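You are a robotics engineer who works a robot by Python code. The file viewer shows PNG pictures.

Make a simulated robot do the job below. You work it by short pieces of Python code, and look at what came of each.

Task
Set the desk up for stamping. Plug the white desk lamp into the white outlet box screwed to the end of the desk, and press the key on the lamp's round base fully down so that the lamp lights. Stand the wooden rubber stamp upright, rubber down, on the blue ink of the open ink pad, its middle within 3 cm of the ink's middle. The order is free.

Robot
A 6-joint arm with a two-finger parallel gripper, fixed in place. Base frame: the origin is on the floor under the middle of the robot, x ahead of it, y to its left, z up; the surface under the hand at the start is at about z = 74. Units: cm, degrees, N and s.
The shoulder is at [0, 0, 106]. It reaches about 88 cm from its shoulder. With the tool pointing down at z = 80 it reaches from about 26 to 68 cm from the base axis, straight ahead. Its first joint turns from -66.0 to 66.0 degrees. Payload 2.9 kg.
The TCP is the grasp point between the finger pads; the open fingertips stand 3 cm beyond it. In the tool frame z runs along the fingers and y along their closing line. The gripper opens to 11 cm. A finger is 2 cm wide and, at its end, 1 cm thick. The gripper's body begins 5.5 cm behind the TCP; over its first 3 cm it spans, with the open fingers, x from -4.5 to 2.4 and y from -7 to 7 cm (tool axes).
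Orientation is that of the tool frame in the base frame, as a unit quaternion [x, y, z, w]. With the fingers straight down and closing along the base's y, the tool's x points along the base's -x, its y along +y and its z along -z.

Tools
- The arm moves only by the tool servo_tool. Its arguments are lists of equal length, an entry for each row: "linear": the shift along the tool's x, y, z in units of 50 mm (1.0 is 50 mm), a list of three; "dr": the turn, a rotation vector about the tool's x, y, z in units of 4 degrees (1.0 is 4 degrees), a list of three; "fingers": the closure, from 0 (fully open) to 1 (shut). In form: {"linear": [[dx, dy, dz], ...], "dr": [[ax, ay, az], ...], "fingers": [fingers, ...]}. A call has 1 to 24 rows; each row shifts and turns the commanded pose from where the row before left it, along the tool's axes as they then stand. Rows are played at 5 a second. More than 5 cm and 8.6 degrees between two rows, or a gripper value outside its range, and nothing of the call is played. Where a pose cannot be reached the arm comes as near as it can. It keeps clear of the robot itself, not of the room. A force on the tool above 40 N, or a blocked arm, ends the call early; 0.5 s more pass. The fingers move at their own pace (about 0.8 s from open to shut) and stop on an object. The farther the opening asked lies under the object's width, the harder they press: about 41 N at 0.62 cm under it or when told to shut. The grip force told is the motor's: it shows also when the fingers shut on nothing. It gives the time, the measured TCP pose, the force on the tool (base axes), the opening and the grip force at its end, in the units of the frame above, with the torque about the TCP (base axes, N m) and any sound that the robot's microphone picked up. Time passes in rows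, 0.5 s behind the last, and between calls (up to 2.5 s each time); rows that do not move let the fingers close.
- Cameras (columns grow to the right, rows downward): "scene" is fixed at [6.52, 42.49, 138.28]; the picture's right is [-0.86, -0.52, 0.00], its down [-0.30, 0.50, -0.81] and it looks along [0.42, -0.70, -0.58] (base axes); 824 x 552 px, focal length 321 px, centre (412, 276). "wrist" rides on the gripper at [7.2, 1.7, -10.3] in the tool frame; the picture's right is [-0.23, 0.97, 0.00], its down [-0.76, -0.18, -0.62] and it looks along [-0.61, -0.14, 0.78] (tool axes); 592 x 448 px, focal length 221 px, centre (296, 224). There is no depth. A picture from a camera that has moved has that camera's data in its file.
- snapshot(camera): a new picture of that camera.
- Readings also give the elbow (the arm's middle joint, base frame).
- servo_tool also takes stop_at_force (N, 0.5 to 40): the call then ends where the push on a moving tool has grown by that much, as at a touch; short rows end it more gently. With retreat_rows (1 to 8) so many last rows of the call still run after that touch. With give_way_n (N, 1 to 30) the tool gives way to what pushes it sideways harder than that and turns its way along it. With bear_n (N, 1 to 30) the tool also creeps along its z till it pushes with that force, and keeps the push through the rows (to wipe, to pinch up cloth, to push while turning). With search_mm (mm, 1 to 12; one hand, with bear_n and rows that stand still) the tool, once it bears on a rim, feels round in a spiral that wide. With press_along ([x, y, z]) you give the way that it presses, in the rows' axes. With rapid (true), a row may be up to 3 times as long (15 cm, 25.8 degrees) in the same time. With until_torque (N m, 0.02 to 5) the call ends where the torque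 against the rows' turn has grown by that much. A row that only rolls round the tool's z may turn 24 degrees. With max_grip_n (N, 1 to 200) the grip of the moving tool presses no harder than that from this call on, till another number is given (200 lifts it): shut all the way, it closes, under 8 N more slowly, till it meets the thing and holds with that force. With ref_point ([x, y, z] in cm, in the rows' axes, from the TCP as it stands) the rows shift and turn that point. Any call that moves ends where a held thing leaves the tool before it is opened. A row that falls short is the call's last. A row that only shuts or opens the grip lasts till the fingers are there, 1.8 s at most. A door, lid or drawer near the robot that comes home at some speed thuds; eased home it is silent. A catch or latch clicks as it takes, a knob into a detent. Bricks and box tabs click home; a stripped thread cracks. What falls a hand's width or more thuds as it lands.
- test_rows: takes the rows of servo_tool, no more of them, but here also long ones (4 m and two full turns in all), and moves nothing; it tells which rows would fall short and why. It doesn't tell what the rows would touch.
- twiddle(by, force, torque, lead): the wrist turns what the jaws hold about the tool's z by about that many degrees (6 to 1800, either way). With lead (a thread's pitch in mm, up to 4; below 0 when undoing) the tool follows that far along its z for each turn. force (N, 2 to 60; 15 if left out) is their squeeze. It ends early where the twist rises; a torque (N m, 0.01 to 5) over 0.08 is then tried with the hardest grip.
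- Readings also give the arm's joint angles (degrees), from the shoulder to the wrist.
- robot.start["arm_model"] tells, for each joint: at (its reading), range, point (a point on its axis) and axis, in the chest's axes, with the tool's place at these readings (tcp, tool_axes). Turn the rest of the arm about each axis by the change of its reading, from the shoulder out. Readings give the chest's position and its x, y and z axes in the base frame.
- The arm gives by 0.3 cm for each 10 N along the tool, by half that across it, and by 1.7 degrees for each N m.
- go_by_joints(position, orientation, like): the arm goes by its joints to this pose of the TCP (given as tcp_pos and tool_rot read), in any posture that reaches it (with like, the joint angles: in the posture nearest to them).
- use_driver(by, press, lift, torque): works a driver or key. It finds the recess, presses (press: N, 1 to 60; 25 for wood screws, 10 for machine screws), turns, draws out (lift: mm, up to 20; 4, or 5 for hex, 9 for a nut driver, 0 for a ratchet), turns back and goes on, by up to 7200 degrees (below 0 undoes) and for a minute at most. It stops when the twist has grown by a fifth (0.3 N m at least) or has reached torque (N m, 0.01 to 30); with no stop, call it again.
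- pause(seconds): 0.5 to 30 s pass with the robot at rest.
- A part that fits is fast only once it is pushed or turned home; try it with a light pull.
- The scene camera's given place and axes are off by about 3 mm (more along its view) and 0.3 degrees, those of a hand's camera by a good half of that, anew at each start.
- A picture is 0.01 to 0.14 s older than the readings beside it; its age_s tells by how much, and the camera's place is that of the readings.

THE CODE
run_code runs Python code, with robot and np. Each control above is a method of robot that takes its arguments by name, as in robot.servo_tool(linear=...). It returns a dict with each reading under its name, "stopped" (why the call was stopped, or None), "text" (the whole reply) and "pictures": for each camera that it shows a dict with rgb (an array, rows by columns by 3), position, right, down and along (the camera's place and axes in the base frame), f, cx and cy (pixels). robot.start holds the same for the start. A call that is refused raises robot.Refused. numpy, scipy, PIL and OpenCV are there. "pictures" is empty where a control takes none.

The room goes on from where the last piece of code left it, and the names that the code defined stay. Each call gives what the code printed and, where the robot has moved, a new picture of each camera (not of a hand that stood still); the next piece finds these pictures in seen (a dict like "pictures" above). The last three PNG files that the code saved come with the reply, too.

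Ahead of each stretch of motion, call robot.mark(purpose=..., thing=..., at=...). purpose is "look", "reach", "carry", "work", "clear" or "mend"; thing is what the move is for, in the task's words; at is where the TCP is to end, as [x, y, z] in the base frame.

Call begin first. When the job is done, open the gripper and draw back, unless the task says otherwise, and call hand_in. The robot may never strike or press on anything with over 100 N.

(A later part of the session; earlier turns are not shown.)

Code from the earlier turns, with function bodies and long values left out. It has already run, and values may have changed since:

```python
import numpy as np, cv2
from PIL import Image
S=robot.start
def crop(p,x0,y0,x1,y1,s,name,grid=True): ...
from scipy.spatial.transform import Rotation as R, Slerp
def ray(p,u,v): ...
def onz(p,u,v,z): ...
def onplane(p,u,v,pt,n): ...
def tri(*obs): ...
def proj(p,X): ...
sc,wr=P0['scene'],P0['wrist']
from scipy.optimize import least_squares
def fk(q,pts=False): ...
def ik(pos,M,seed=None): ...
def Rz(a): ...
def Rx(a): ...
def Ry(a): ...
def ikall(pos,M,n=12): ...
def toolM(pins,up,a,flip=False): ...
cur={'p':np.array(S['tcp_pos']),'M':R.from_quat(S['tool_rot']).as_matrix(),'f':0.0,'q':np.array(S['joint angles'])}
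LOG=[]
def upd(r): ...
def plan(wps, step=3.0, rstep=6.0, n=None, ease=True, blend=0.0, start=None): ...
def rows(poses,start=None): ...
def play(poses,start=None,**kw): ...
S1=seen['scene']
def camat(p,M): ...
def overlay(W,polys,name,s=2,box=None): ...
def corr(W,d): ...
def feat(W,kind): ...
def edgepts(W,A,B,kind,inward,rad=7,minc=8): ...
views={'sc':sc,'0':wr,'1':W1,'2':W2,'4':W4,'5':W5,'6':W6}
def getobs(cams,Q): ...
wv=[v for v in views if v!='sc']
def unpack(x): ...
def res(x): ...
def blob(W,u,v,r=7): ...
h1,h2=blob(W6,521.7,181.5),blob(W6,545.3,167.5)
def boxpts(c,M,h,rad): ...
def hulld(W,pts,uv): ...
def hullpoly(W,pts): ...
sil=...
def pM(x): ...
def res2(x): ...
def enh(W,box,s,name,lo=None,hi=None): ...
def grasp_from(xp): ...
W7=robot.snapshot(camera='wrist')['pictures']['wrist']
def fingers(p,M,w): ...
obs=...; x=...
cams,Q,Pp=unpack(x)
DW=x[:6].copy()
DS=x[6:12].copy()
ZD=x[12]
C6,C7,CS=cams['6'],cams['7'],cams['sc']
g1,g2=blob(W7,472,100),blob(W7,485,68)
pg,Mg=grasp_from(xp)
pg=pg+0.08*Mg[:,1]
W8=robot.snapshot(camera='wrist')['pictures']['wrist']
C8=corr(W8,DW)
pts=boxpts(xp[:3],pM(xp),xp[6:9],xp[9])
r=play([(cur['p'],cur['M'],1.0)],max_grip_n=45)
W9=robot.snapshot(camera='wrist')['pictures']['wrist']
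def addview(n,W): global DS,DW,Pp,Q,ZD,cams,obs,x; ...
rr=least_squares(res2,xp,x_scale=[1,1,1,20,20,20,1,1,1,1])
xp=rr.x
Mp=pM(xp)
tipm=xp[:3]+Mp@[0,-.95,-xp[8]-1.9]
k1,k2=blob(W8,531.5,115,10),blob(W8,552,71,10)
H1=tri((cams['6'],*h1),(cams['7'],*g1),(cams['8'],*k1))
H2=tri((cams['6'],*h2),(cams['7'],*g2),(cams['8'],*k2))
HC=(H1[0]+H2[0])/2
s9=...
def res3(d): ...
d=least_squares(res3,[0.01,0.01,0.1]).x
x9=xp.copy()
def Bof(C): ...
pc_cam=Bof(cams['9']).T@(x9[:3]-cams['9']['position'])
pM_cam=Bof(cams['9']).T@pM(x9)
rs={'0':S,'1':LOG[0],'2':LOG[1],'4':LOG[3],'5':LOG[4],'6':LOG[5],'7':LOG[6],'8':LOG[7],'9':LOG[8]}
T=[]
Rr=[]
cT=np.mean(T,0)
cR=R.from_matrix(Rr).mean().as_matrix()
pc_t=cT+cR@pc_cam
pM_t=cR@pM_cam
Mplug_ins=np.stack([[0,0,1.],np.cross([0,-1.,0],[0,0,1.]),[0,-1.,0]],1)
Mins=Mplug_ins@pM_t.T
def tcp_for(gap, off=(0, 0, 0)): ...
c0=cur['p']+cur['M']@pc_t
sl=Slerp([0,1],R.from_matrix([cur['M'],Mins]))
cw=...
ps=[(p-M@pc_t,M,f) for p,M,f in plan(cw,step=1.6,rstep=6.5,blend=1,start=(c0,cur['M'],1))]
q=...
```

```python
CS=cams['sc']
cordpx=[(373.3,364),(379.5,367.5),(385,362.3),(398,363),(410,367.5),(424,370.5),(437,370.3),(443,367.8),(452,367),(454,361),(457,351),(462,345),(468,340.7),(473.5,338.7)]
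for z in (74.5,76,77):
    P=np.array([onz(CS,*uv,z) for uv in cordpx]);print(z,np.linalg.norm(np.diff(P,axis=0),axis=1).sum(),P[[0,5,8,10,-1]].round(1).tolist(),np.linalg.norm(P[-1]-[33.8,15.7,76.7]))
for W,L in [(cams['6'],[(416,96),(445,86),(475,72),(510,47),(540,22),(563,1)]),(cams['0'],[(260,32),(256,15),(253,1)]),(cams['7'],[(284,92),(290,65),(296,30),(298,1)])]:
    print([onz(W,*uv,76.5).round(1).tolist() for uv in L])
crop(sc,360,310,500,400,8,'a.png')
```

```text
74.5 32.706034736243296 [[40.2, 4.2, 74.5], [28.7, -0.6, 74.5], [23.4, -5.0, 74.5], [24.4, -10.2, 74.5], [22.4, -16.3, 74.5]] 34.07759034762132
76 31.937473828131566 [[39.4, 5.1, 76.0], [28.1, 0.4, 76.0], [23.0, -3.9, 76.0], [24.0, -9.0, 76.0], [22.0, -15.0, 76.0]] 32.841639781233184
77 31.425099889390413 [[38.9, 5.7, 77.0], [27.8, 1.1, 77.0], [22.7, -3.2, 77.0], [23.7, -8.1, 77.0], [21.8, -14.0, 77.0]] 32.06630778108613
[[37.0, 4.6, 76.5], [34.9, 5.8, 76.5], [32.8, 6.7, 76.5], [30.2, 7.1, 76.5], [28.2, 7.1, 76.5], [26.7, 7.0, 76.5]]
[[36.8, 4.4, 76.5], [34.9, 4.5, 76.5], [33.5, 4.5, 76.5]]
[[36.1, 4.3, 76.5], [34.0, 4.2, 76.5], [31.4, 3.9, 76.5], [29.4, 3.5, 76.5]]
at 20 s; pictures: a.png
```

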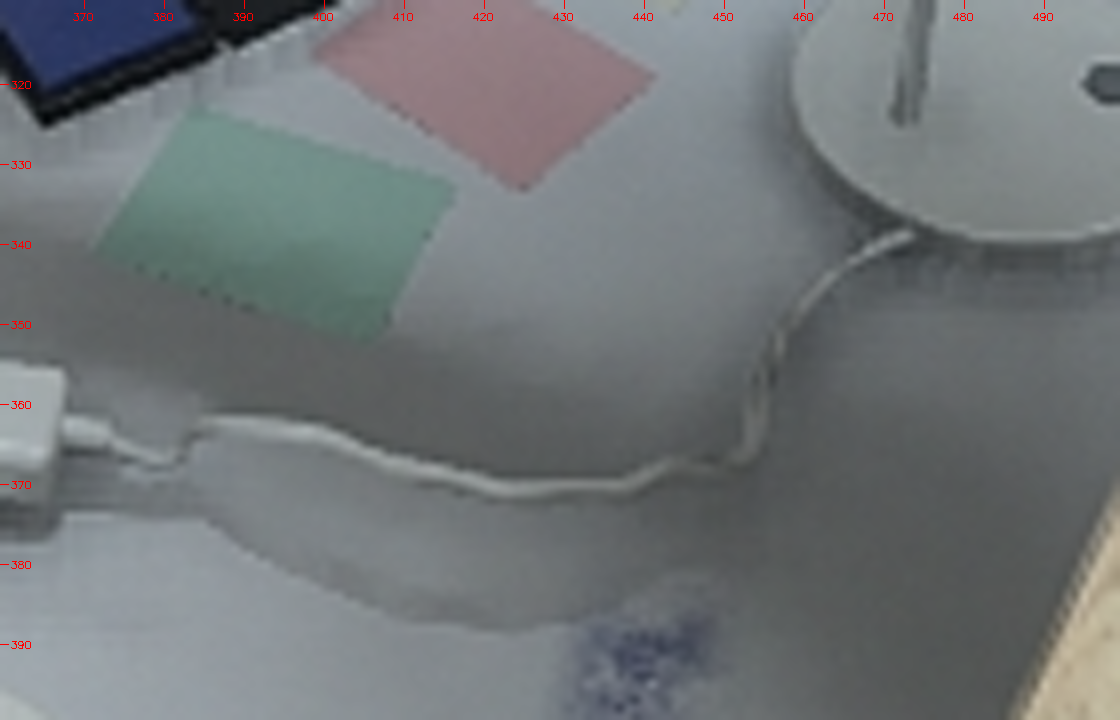

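```python
aa=np.radians(36.9)
pM_t=np.array([[-np.cos(aa),0,np.sin(aa)],[0,1,0],[-np.sin(aa),0,-np.cos(aa)]])
Mins=Mplug_ins@pM_t.T
sl=Slerp([0,1],R.from_matrix([cur['M'],Mins]))
cw=[(c0+[-0.3,0,3.5],sl(0.04).as_matrix(),1),([35.5,8.8,81.3],sl(0.85).as_matrix(),1),(tcp_for(3)+Mins@pc_t,Mins,1),(tcp_for(1.0)+Mins@pc_t,Mins,1)]
ps=[(p-M@pc_t,M,f) for p,M,f in plan(cw,step=1.4,rstep=6.2,blend=1,start=(c0,cur['M'],1))]
robot.mark(purpose='carry',thing='plug of the white desk lamp',at=tcp_for(1.0).tolist())
r=play(ps)
W10=robot.snapshot(camera='wrist')['pictures']['wrist'];C10=corr(W10,DW)
# ring on the face, from earlier views
ringpts=np.array([onplane(cams['6'],*uv,HC,[0,1,0]) for uv in [(498.3,182),(576.3,167),(550,152.5),(524,197.2),(515,161),(560,187)]]);RR=np.linalg.norm(ringpts-HC,axis=1);print(RR);RR=RR.mean()
th=np.linspace(0,2*np.pi,60);ring=HC+RR*np.c_[np.cos(th),0*th,np.sin(th)]
def plug_in(C): return C['position']+Bof(C)@pc_cam,Bof(C)@cR.T@pM_t
c,Mq=plug_in(C10);print('tips',c-Mq[:,2]*(1.9+xp[8]),HC)
_=overlay(C10,[ring,hullpoly(C10,boxpts(c,Mq,xp[6:9],xp[9]))],'a.png',7,(220,120,380,270))
```

```text
time: 24.7 | tcp_pos: [33.85, 10.75, 81.12] | tool_rot: [0.633, -0.631, -0.316, -0.318] | force: [0.6, 0.0, -0.3] | ft_torque: [-0.04, 0.0, 0.01] | width: 3.5 | grip_force: 41.0 | joint angles: [17.0, 59.1, 0.0, 124.7, -51.3, 11.1, -103.7] | joints allow a turn about the tool's z of: [270.0, -60.0] | stopped: None
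[2.49 2.52 2.57 2.49 2.69 2.48]
tips [33.76 16.09 80.07] [33.82 17.08 80.09]
at 25 s; pictures: scene, wrist, a.png
```

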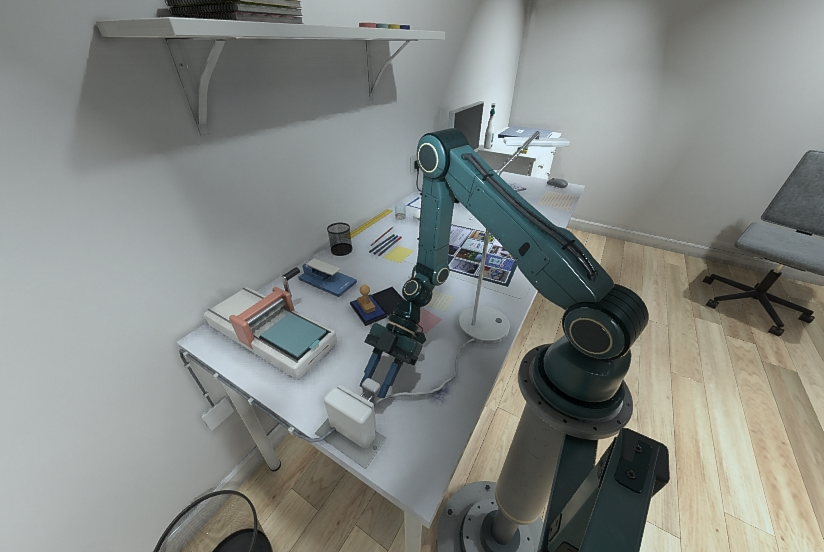

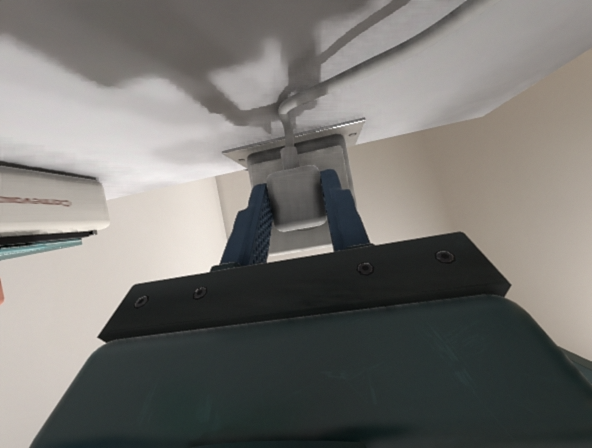

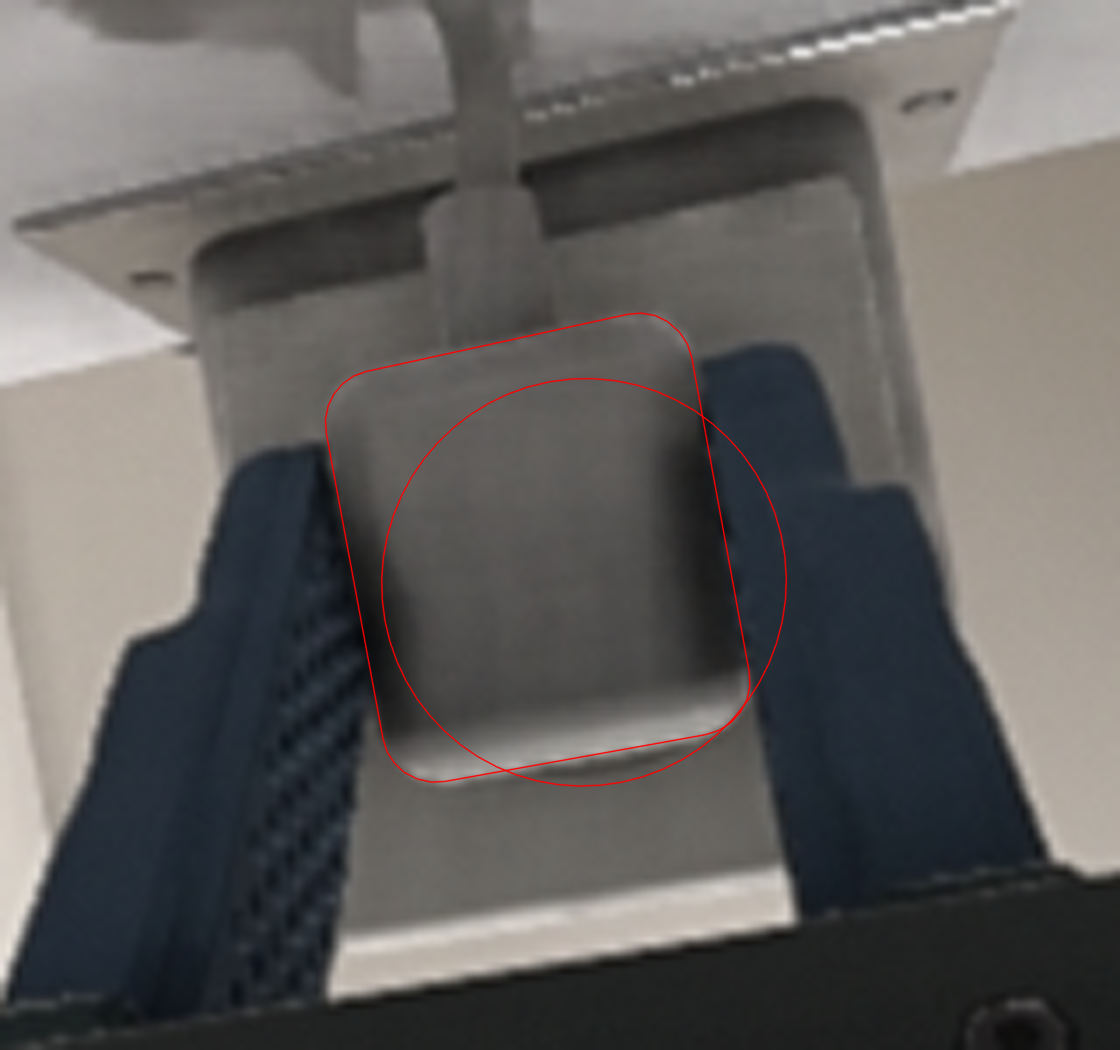

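```python
def P(u,v): return (u+.5)/7+220-.5,(v+.5)/7+120-.5
for n,uv in [('plateL',(15,228)),('plateR',(1018,3)),('face low',(300,293)),('face low',(700,207)),('face top',(400,930)),('face top',(740,871)),('face side',(870,270)),('ring',(590,778))]:
    print(n,onplane(C10,*P(*uv),HC if 'plate' not in n else Pp['p0'],[0,1,0]))
print('screws',[onplane(C10,*P(*uv),[0,20,0],[0,1,0]) for uv in [(152,278),(928,101)]])
print('screws6',onz(cams['6'],453,198.5,74.35),onz(cams['6'],559,130,74.35))
def rectify(C,s=60,h=5.5):
    g=np.arange(-h*s,h*s)/s;X,Z=np.meshgrid(g,-g)
    uv=proj(C,HC+np.stack([X,0*X,Z],-1)).astype(np.float32)
    im=cv2.remap(C['rgb'],uv[...,0],uv[...,1],cv2.INTER_CUBIC);im=np.clip((im.astype(float)-30)*1.7,0,255).astype(np.uint8)
    c=int(h*s);cv2.rectangle(im,(c-int(4.1*s),c-int(4.1*s)),(c+int(4.1*s),c+int(4.1*s)),(255,0,0),1)
    for a in range(0,360,30): cv2.ellipse(im,(c,c),(int(2.5*s),)*2,0,a-3,a+3,(255,0,0),1)
    for k in(-1,1):cv2.circle(im,(c+int(k*.95*s),c),int(.2*s),(255,0,0),1)
    return im
Image.fromarray(np.hstack([rectify(cams['6']),rectify(C10)])).save('a.png')
S10=corr(seen['scene'],DS)
_=overlay(S10,[hullpoly(S10,boxpts(c,Mq,xp[6:9],xp[9]))]+[[c+Mq@[0,s*.95,-xp[8]],c+Mq@[0,s*.95,-xp[8]-1.9]] for s in(-1,1)],'b.png',12,(340,365,420,425))
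```

```text
plateL [40.33 17.26 74.12]
plateR [27.41 17.26 74.23]
face low [36.68 17.08 75.81]
face low [31.55 17.08 75.84]
face top [36.88 17.08 84.02]
face top [32.49 17.08 83.98]
face side [29.68 17.08 77.03]
ring [34.13 17.08 82.52]
screws [array([39.53, 20.  , 74.26]), array([28.15, 20.  , 74.24])]
screws6 [39.39 20.   74.35] [27.97 19.94 74.35]
at 25 s; pictures: a.png, b.png
```

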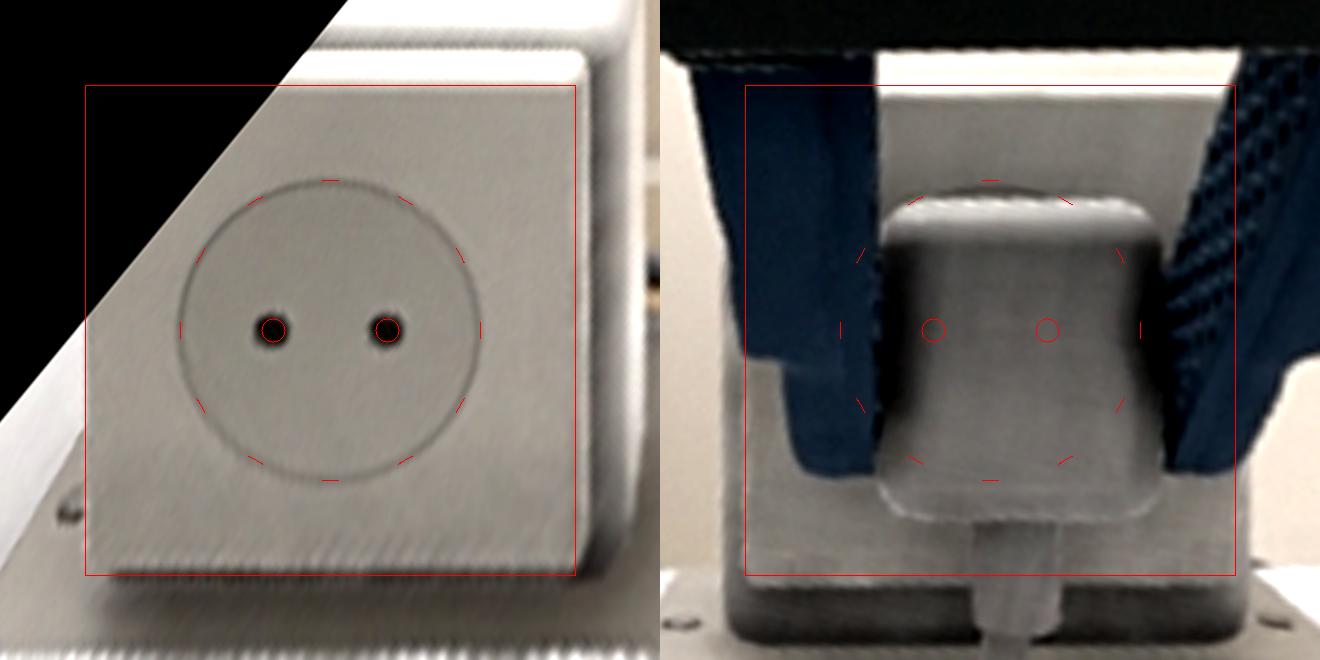

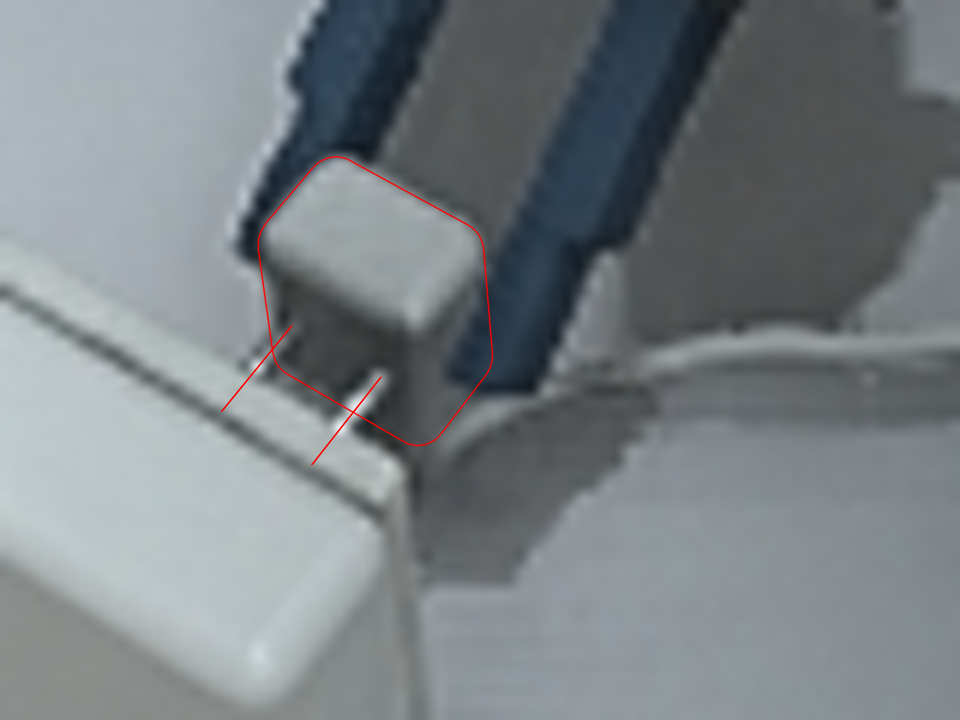

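```python
p0i=cur['p']+[0.12,0,-0.14]
robot.mark(purpose='work',thing='plug into the white outlet box',at=(p0i+[0,2.9,0]).tolist())
r=play(plan([(p0i+[0,0.5,0],Mins,1),(p0i+[0,3.0,0],Mins,1)],step=0.25,ease=False),stop_at_force=12)
def tips():
    W=robot.snapshot(camera='wrist')['pictures']['wrist'];C=corr(W,DW);c,Mq=plug_in(C);t=c-Mq[:,2]*(1.9+xp[8]);print('tips',t,'depth %.2f'%(t[1]-HC[1]),np.round(-Mq[:,2],3).tolist())
    overlay(C,[hullpoly(C,boxpts(c,Mq,xp[6:9],xp[9]))],'a.png',6,(220,120,380,270))
    Sx=corr(robot.snapshot(camera='scene')['pictures']['scene'],DS)
    overlay(Sx,[hullpoly(Sx,boxpts(c,Mq,xp[6:9],xp[9]))],'b.png',12,(340,365,420,425))
tips()
```

```text
time: 28.0 | tcp_pos: [33.97, 13.1, 81.2] | tool_rot: [0.633, -0.633, -0.315, -0.315] | force: [-0.3, 1.5, 0.1] | ft_torque: [-0.01, -0.13, 0.0] | width: 3.5 | grip_force: 41.5 | joint angles: [13.0, 59.1, 0.0, 125.0, -51.7, 7.8, -101.3] | joints allow a turn about the tool's z of: [270.0, -70.0] | stopped in row 13: the force on the tool changed by as much as was asked; the commanded pose now lies on the row's line, as far along as the tool got | stopped: stopped in row 13: the force on the tool changed by as much as was asked; the commanded pose now lies on the row's line, as far along as the tool got
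tips [33.84 18.51 80.06] depth 1.43 [-0.001, 1.0, -0.003]
at 28 s; pictures: scene, wrist, a.png, b.png
```

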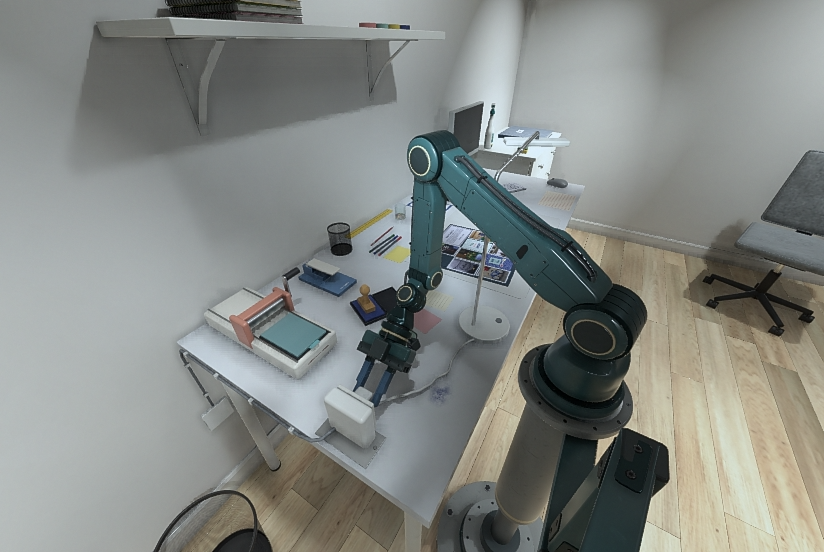

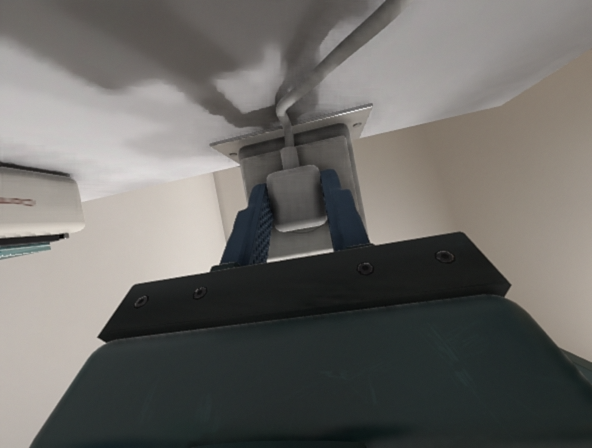

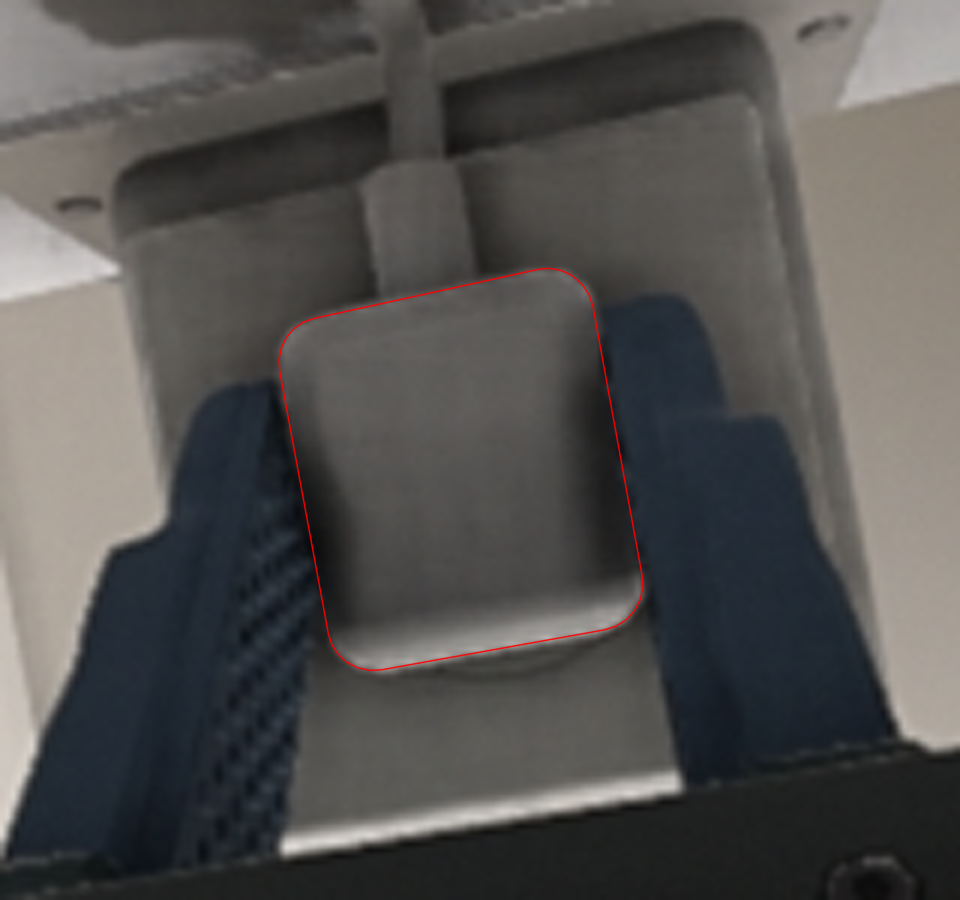

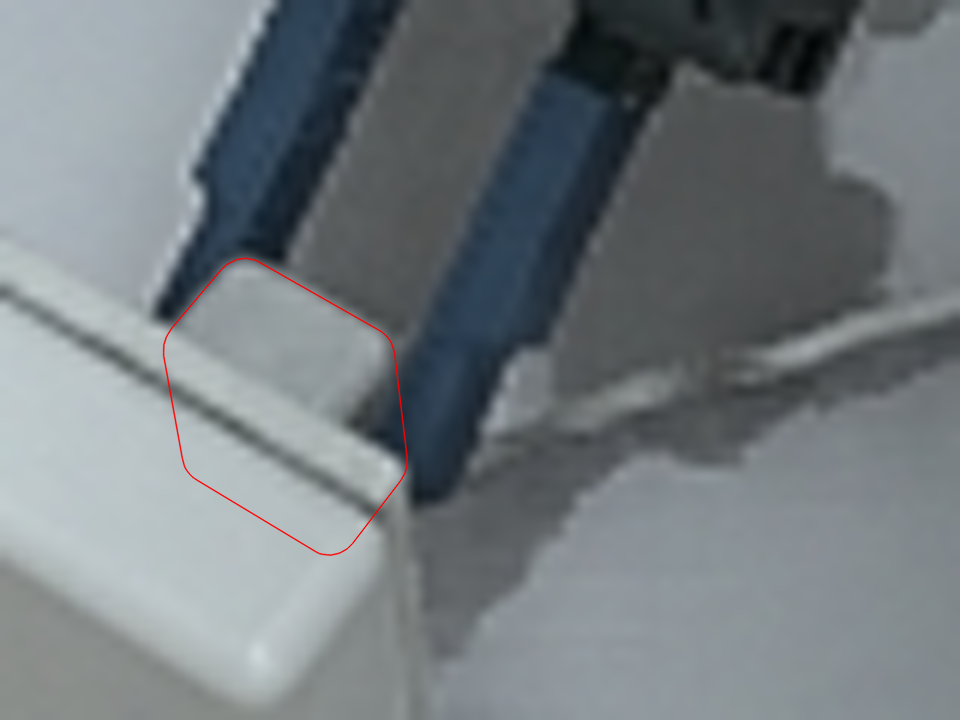

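```python
robot.mark(purpose='work',thing='plug into the white outlet box',at=(cur['p']+[0,0.5,0]).tolist())
r=play(plan([(cur['p']+[0,1.5,-0.2],cur['M'],1)],step=0.15,ease=False),stop_at_force=32)
tips()
```

```text
time: 30.5 | tcp_pos: [33.98, 13.54, 81.11] | tool_rot: [0.634, -0.633, -0.315, -0.313] | force: [-3.0, -25.7, 6.0] | ft_torque: [0.12, -0.09, 0.2] | width: 3.5 | grip_force: 41.2 | joint angles: [12.0, 59.0, 0.0, 125.0, -51.7, 7.1, -100.6] | joints allow a turn about the tool's z of: [270.0, -70.0] | heard: snap | stopped: None
tips [33.94 19.11 79.95] depth 2.03 [-0.003, 1.0, -0.007]
at 31 s; pictures: scene, wrist, a.png, b.png
```

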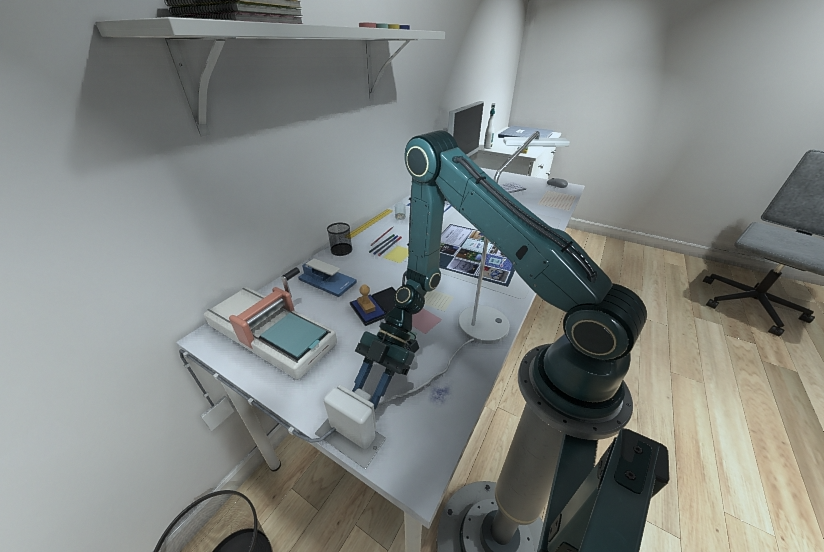

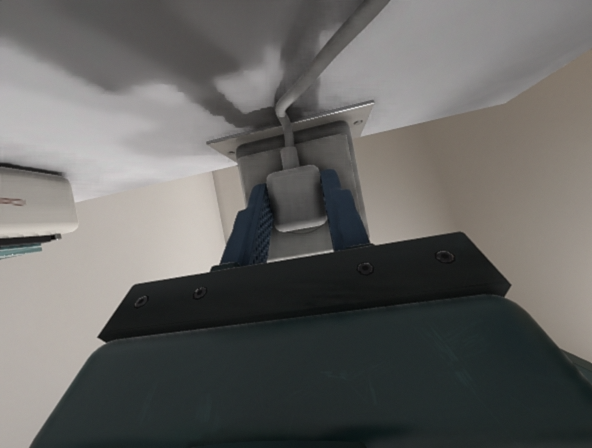

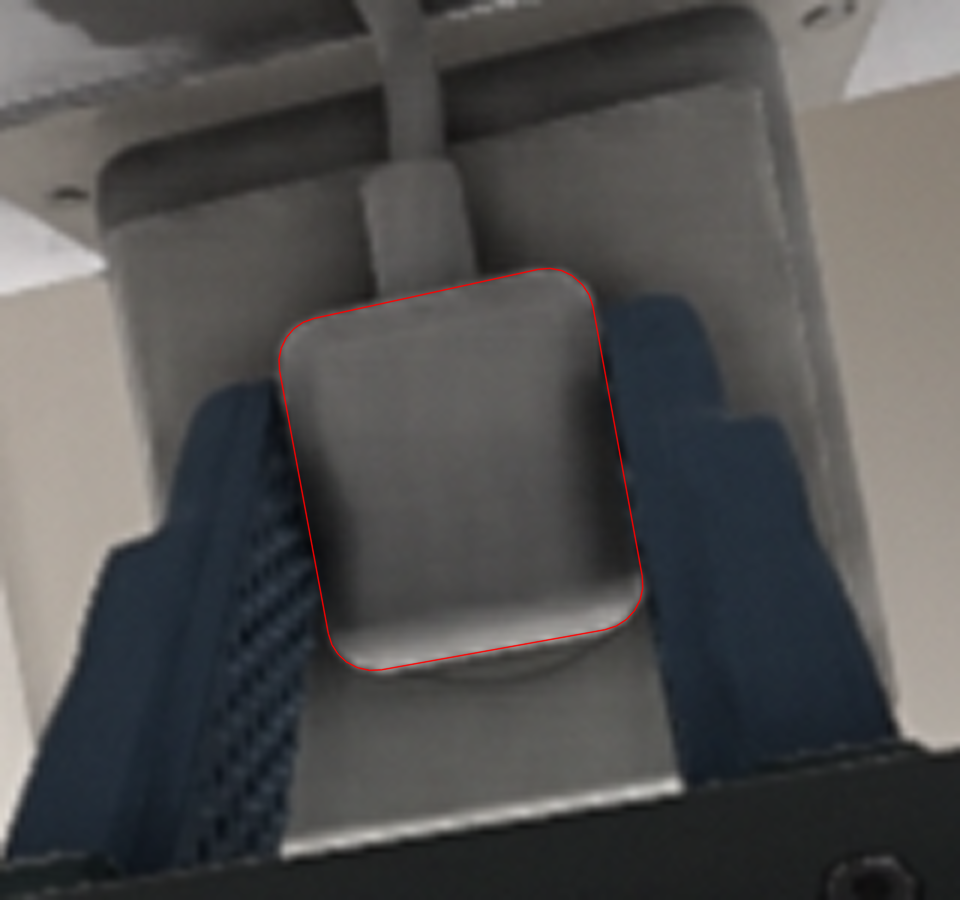

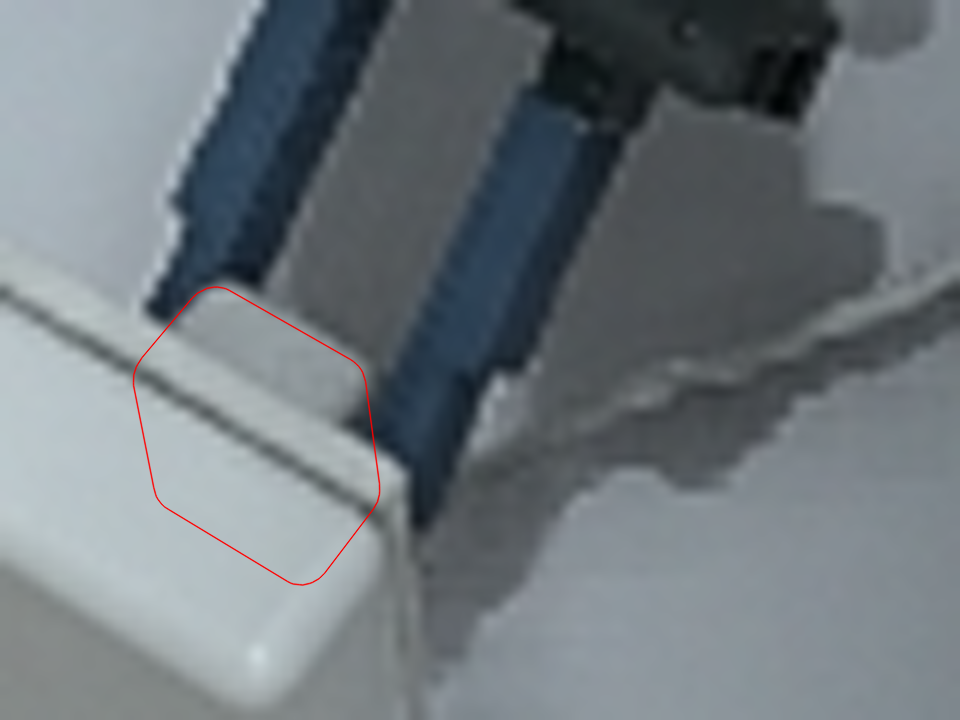

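```python
robot.mark(purpose='work',thing='plug in the white outlet box (light pull)',at=cur['p'].tolist())
def nudge(d,n=2,hold=2,**kw):
    p,M=cur['p'].copy(),cur['M'];d=np.array(d,float)
    return play([(p+d*(i+1)/n,M,cur['f']) for i in range(n)]+[(p+d,M,cur['f'])]*hold,**kw)
r=nudge([-0.02,-0.35,0.04])
fy=r['mean force'][1]
if fy<0:
    k=(fy+25.7)/0.35;print('k',k)
    dy=min((3.5-fy)/max(k,25),0.8)
    r=nudge([-0.04,-dy,0.1],n=3)
tips()
```

```text
time: 31.4 | tcp_pos: [33.98, 13.55, 81.1] | tool_rot: [0.634, -0.633, -0.315, -0.313] | force: [-1.6, -15.8, 6.0] | mean force: [-2.63, -15.87, 5.44] | ft_torque: [0.1, -0.09, 0.11] | width: 3.49 | grip_force: 41.3 | joint angles: [12.0, 59.1, 0.0, 125.0, -51.7, 7.2, -100.6] | joints allow a turn about the tool's z of: [270.0, -70.0] | stopped: None
k 28.08571428571429
time: 32.5 | tcp_pos: [33.97, 13.54, 81.07] | tool_rot: [0.634, -0.631, -0.317, -0.316] | force: [0.7, 3.0, 2.0] | mean force: [0.9, 3.02, 2.57] | ft_torque: [0.09, -0.11, 0.0] | width: 3.49 | grip_force: 41.5 | joint angles: [12.2, 59.4, 0.0, 125.0, -52.0, 7.2, -100.9] | joints allow a turn about the tool's z of: [270.0, -70.0] | stopped: None
tips [33.93 19.13 80.08] depth 2.05 [-0.002, 1.0, 0.003]
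at 33 s; pictures: scene, wrist, a.png, b.png
```

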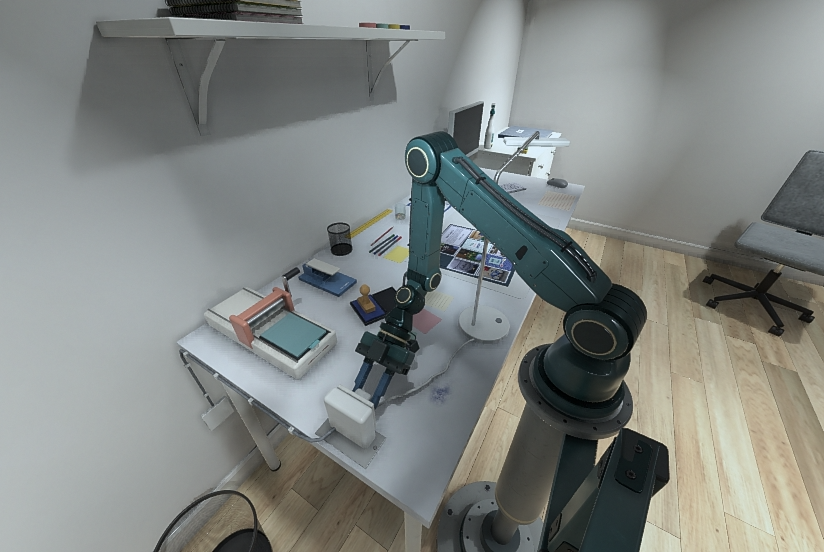

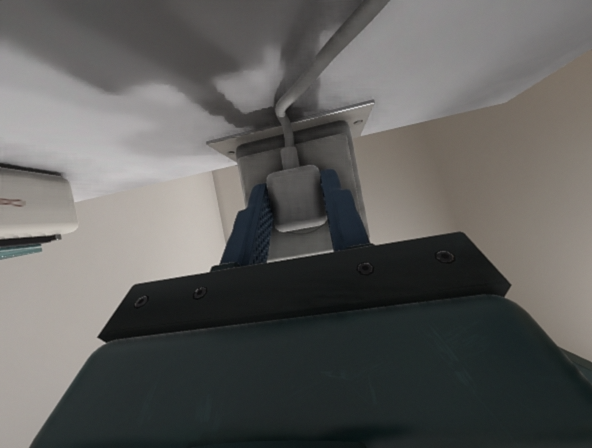

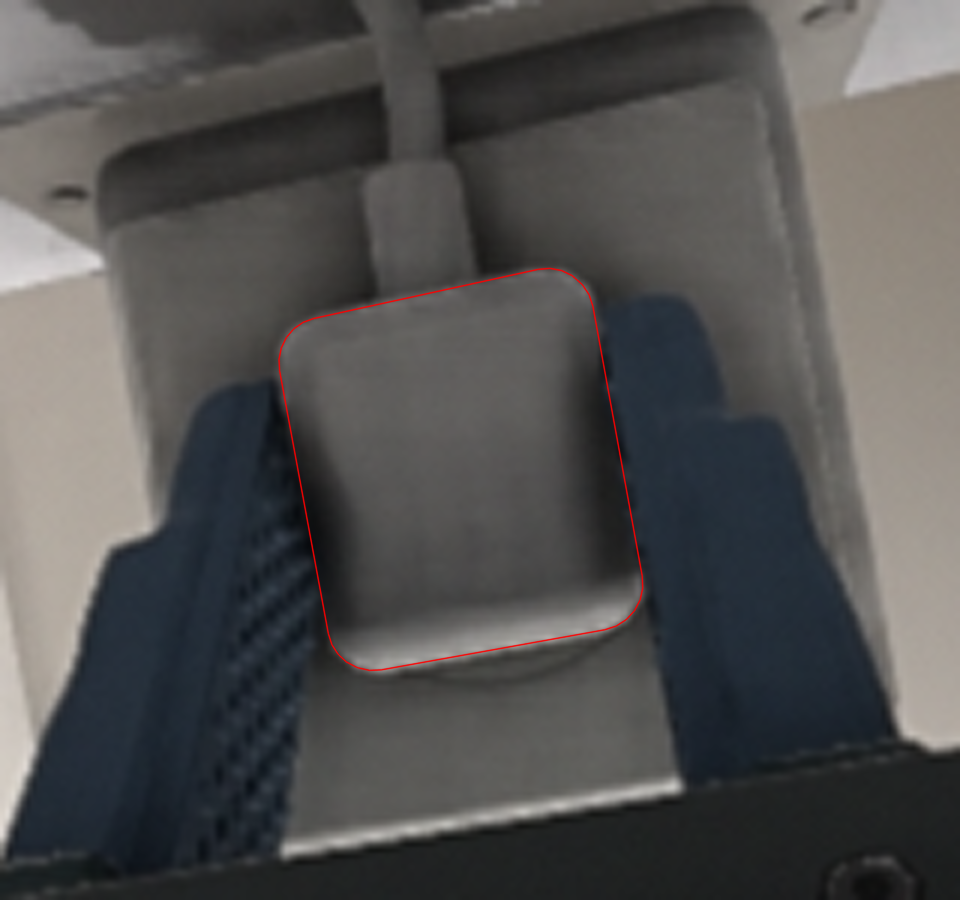

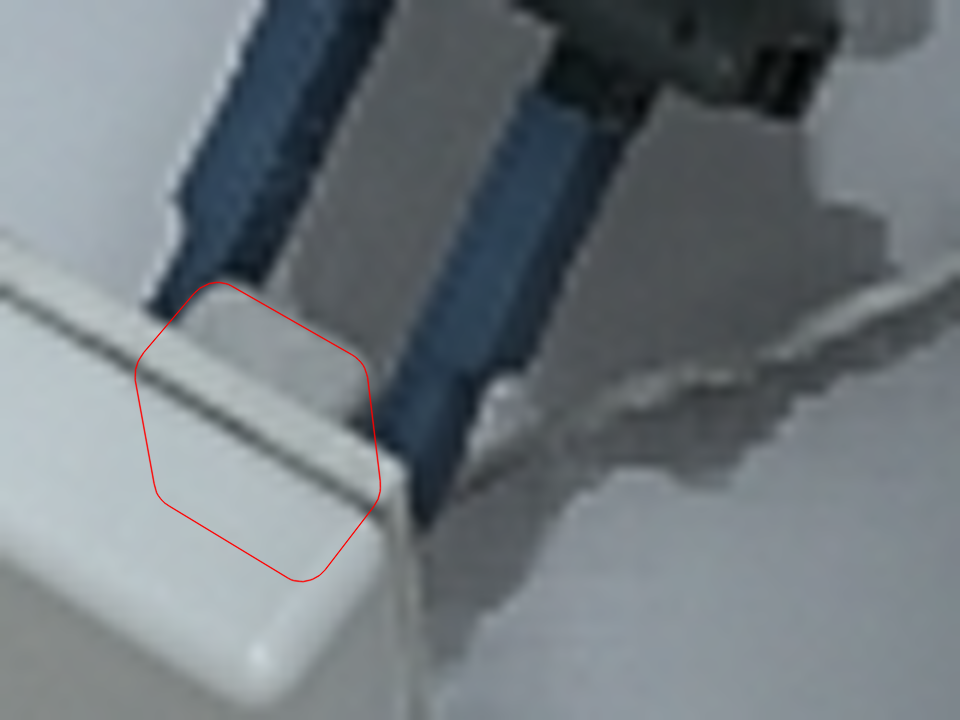

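```python
SN=corr(seen['scene'],DS);C0=cams['0']
edge_s=[(458.6,319),(462,311),(470,306.2),(482,304.7),(495,308),(504,314),(509.6,325),(506,333),(498,338),(487,339.7),(475,337.7),(465,332),(460.5,326)]
edge_w=[(7,0),(20,11),(37,21),(50,25),(63,26),(76,22.5),(84,12),(87,2)]
def rc(y):
    o=[np.linalg.norm(onz(CS,*uv,y[2])[:2]-y[:2])-y[3] for uv in edge_s]+[np.linalg.norm(onz(C0,*uv,y[2])[:2]-y[:2])-y[3] for uv in edge_w];return np.array(o)
rr=least_squares(rc,[23,-23,76,7]);LB=rr.x;print(LB,rr.fun)
stem=onz(CS,473,324,LB[2]);key=onz(CS,498.3,320,LB[2]+0.15);print(stem,key,np.degrees(np.arctan2(*(key-stem)[[1,0]])))
for z in (90,100,110,115,118):print(z,proj(CS,[stem[0],stem[1],z]))
dirn=(key-stem);dirn[2]=0;dirn/=np.linalg.norm(dirn);n=np.cross(dirn,[0,0,1])
for uv in [(484,255),(493,200),(497,174),(508,161),(520,148),(537,132),(537,139),(504,138),(506,145),(569,141),(567,146)]: print(uv,onplane(CS,*uv,stem,n))
a=overlay(SN,[],None,6,(440,290,530,370));b=overlay(CS,[],None,6,(440,290,530,370));Image.fromarray(np.hstack([a,b])).save('a.png')
enh(S1,(490,115,580,185),12,'b.png',120,255)
crop(S1,430,100,620,350,4,'c.png')
```

```text
[ 22.44 -23.31  75.08   7.  ] [-0.16 -0.13 -0.08  0.09  0.15  0.18  0.18 -0.07 -0.16 -0.14 -0.03 -0.02
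 -0.16 -0.25 -0.14 -0.07 -0.08  0.01  0.23  0.3   0.36]
[ 24.48 -20.84  75.08] [ 18.97 -25.86  75.23] -137.68956649635192
90 [479.88 281.05]
100 [485.4  246.59]
110 [491.87 206.19]
115 [495.54 183.27]
118 [497.91 168.5 ]
(484, 255) [ 24.49 -20.83  97.7 ]
(493, 200) [ 24.45 -20.86 111.39]
(497, 174) [ 24.48 -20.84 116.9 ]
(508, 161) [ 23.08 -22.11 119.36]
(520, 148) [ 21.58 -23.48 121.72]
(537, 132) [ 19.45 -25.42 124.5 ]
(537, 139) [ 19.21 -25.63 123.23]
(504, 138) [ 24.3  -21.01 123.7 ]
(506, 145) [ 23.82 -21.44 122.41]
(569, 141) [ 14.01 -30.37 122.56]
(567, 146) [ 14.11 -30.27 121.62]
at 33 s; pictures: a.png, b.png, c.png
```

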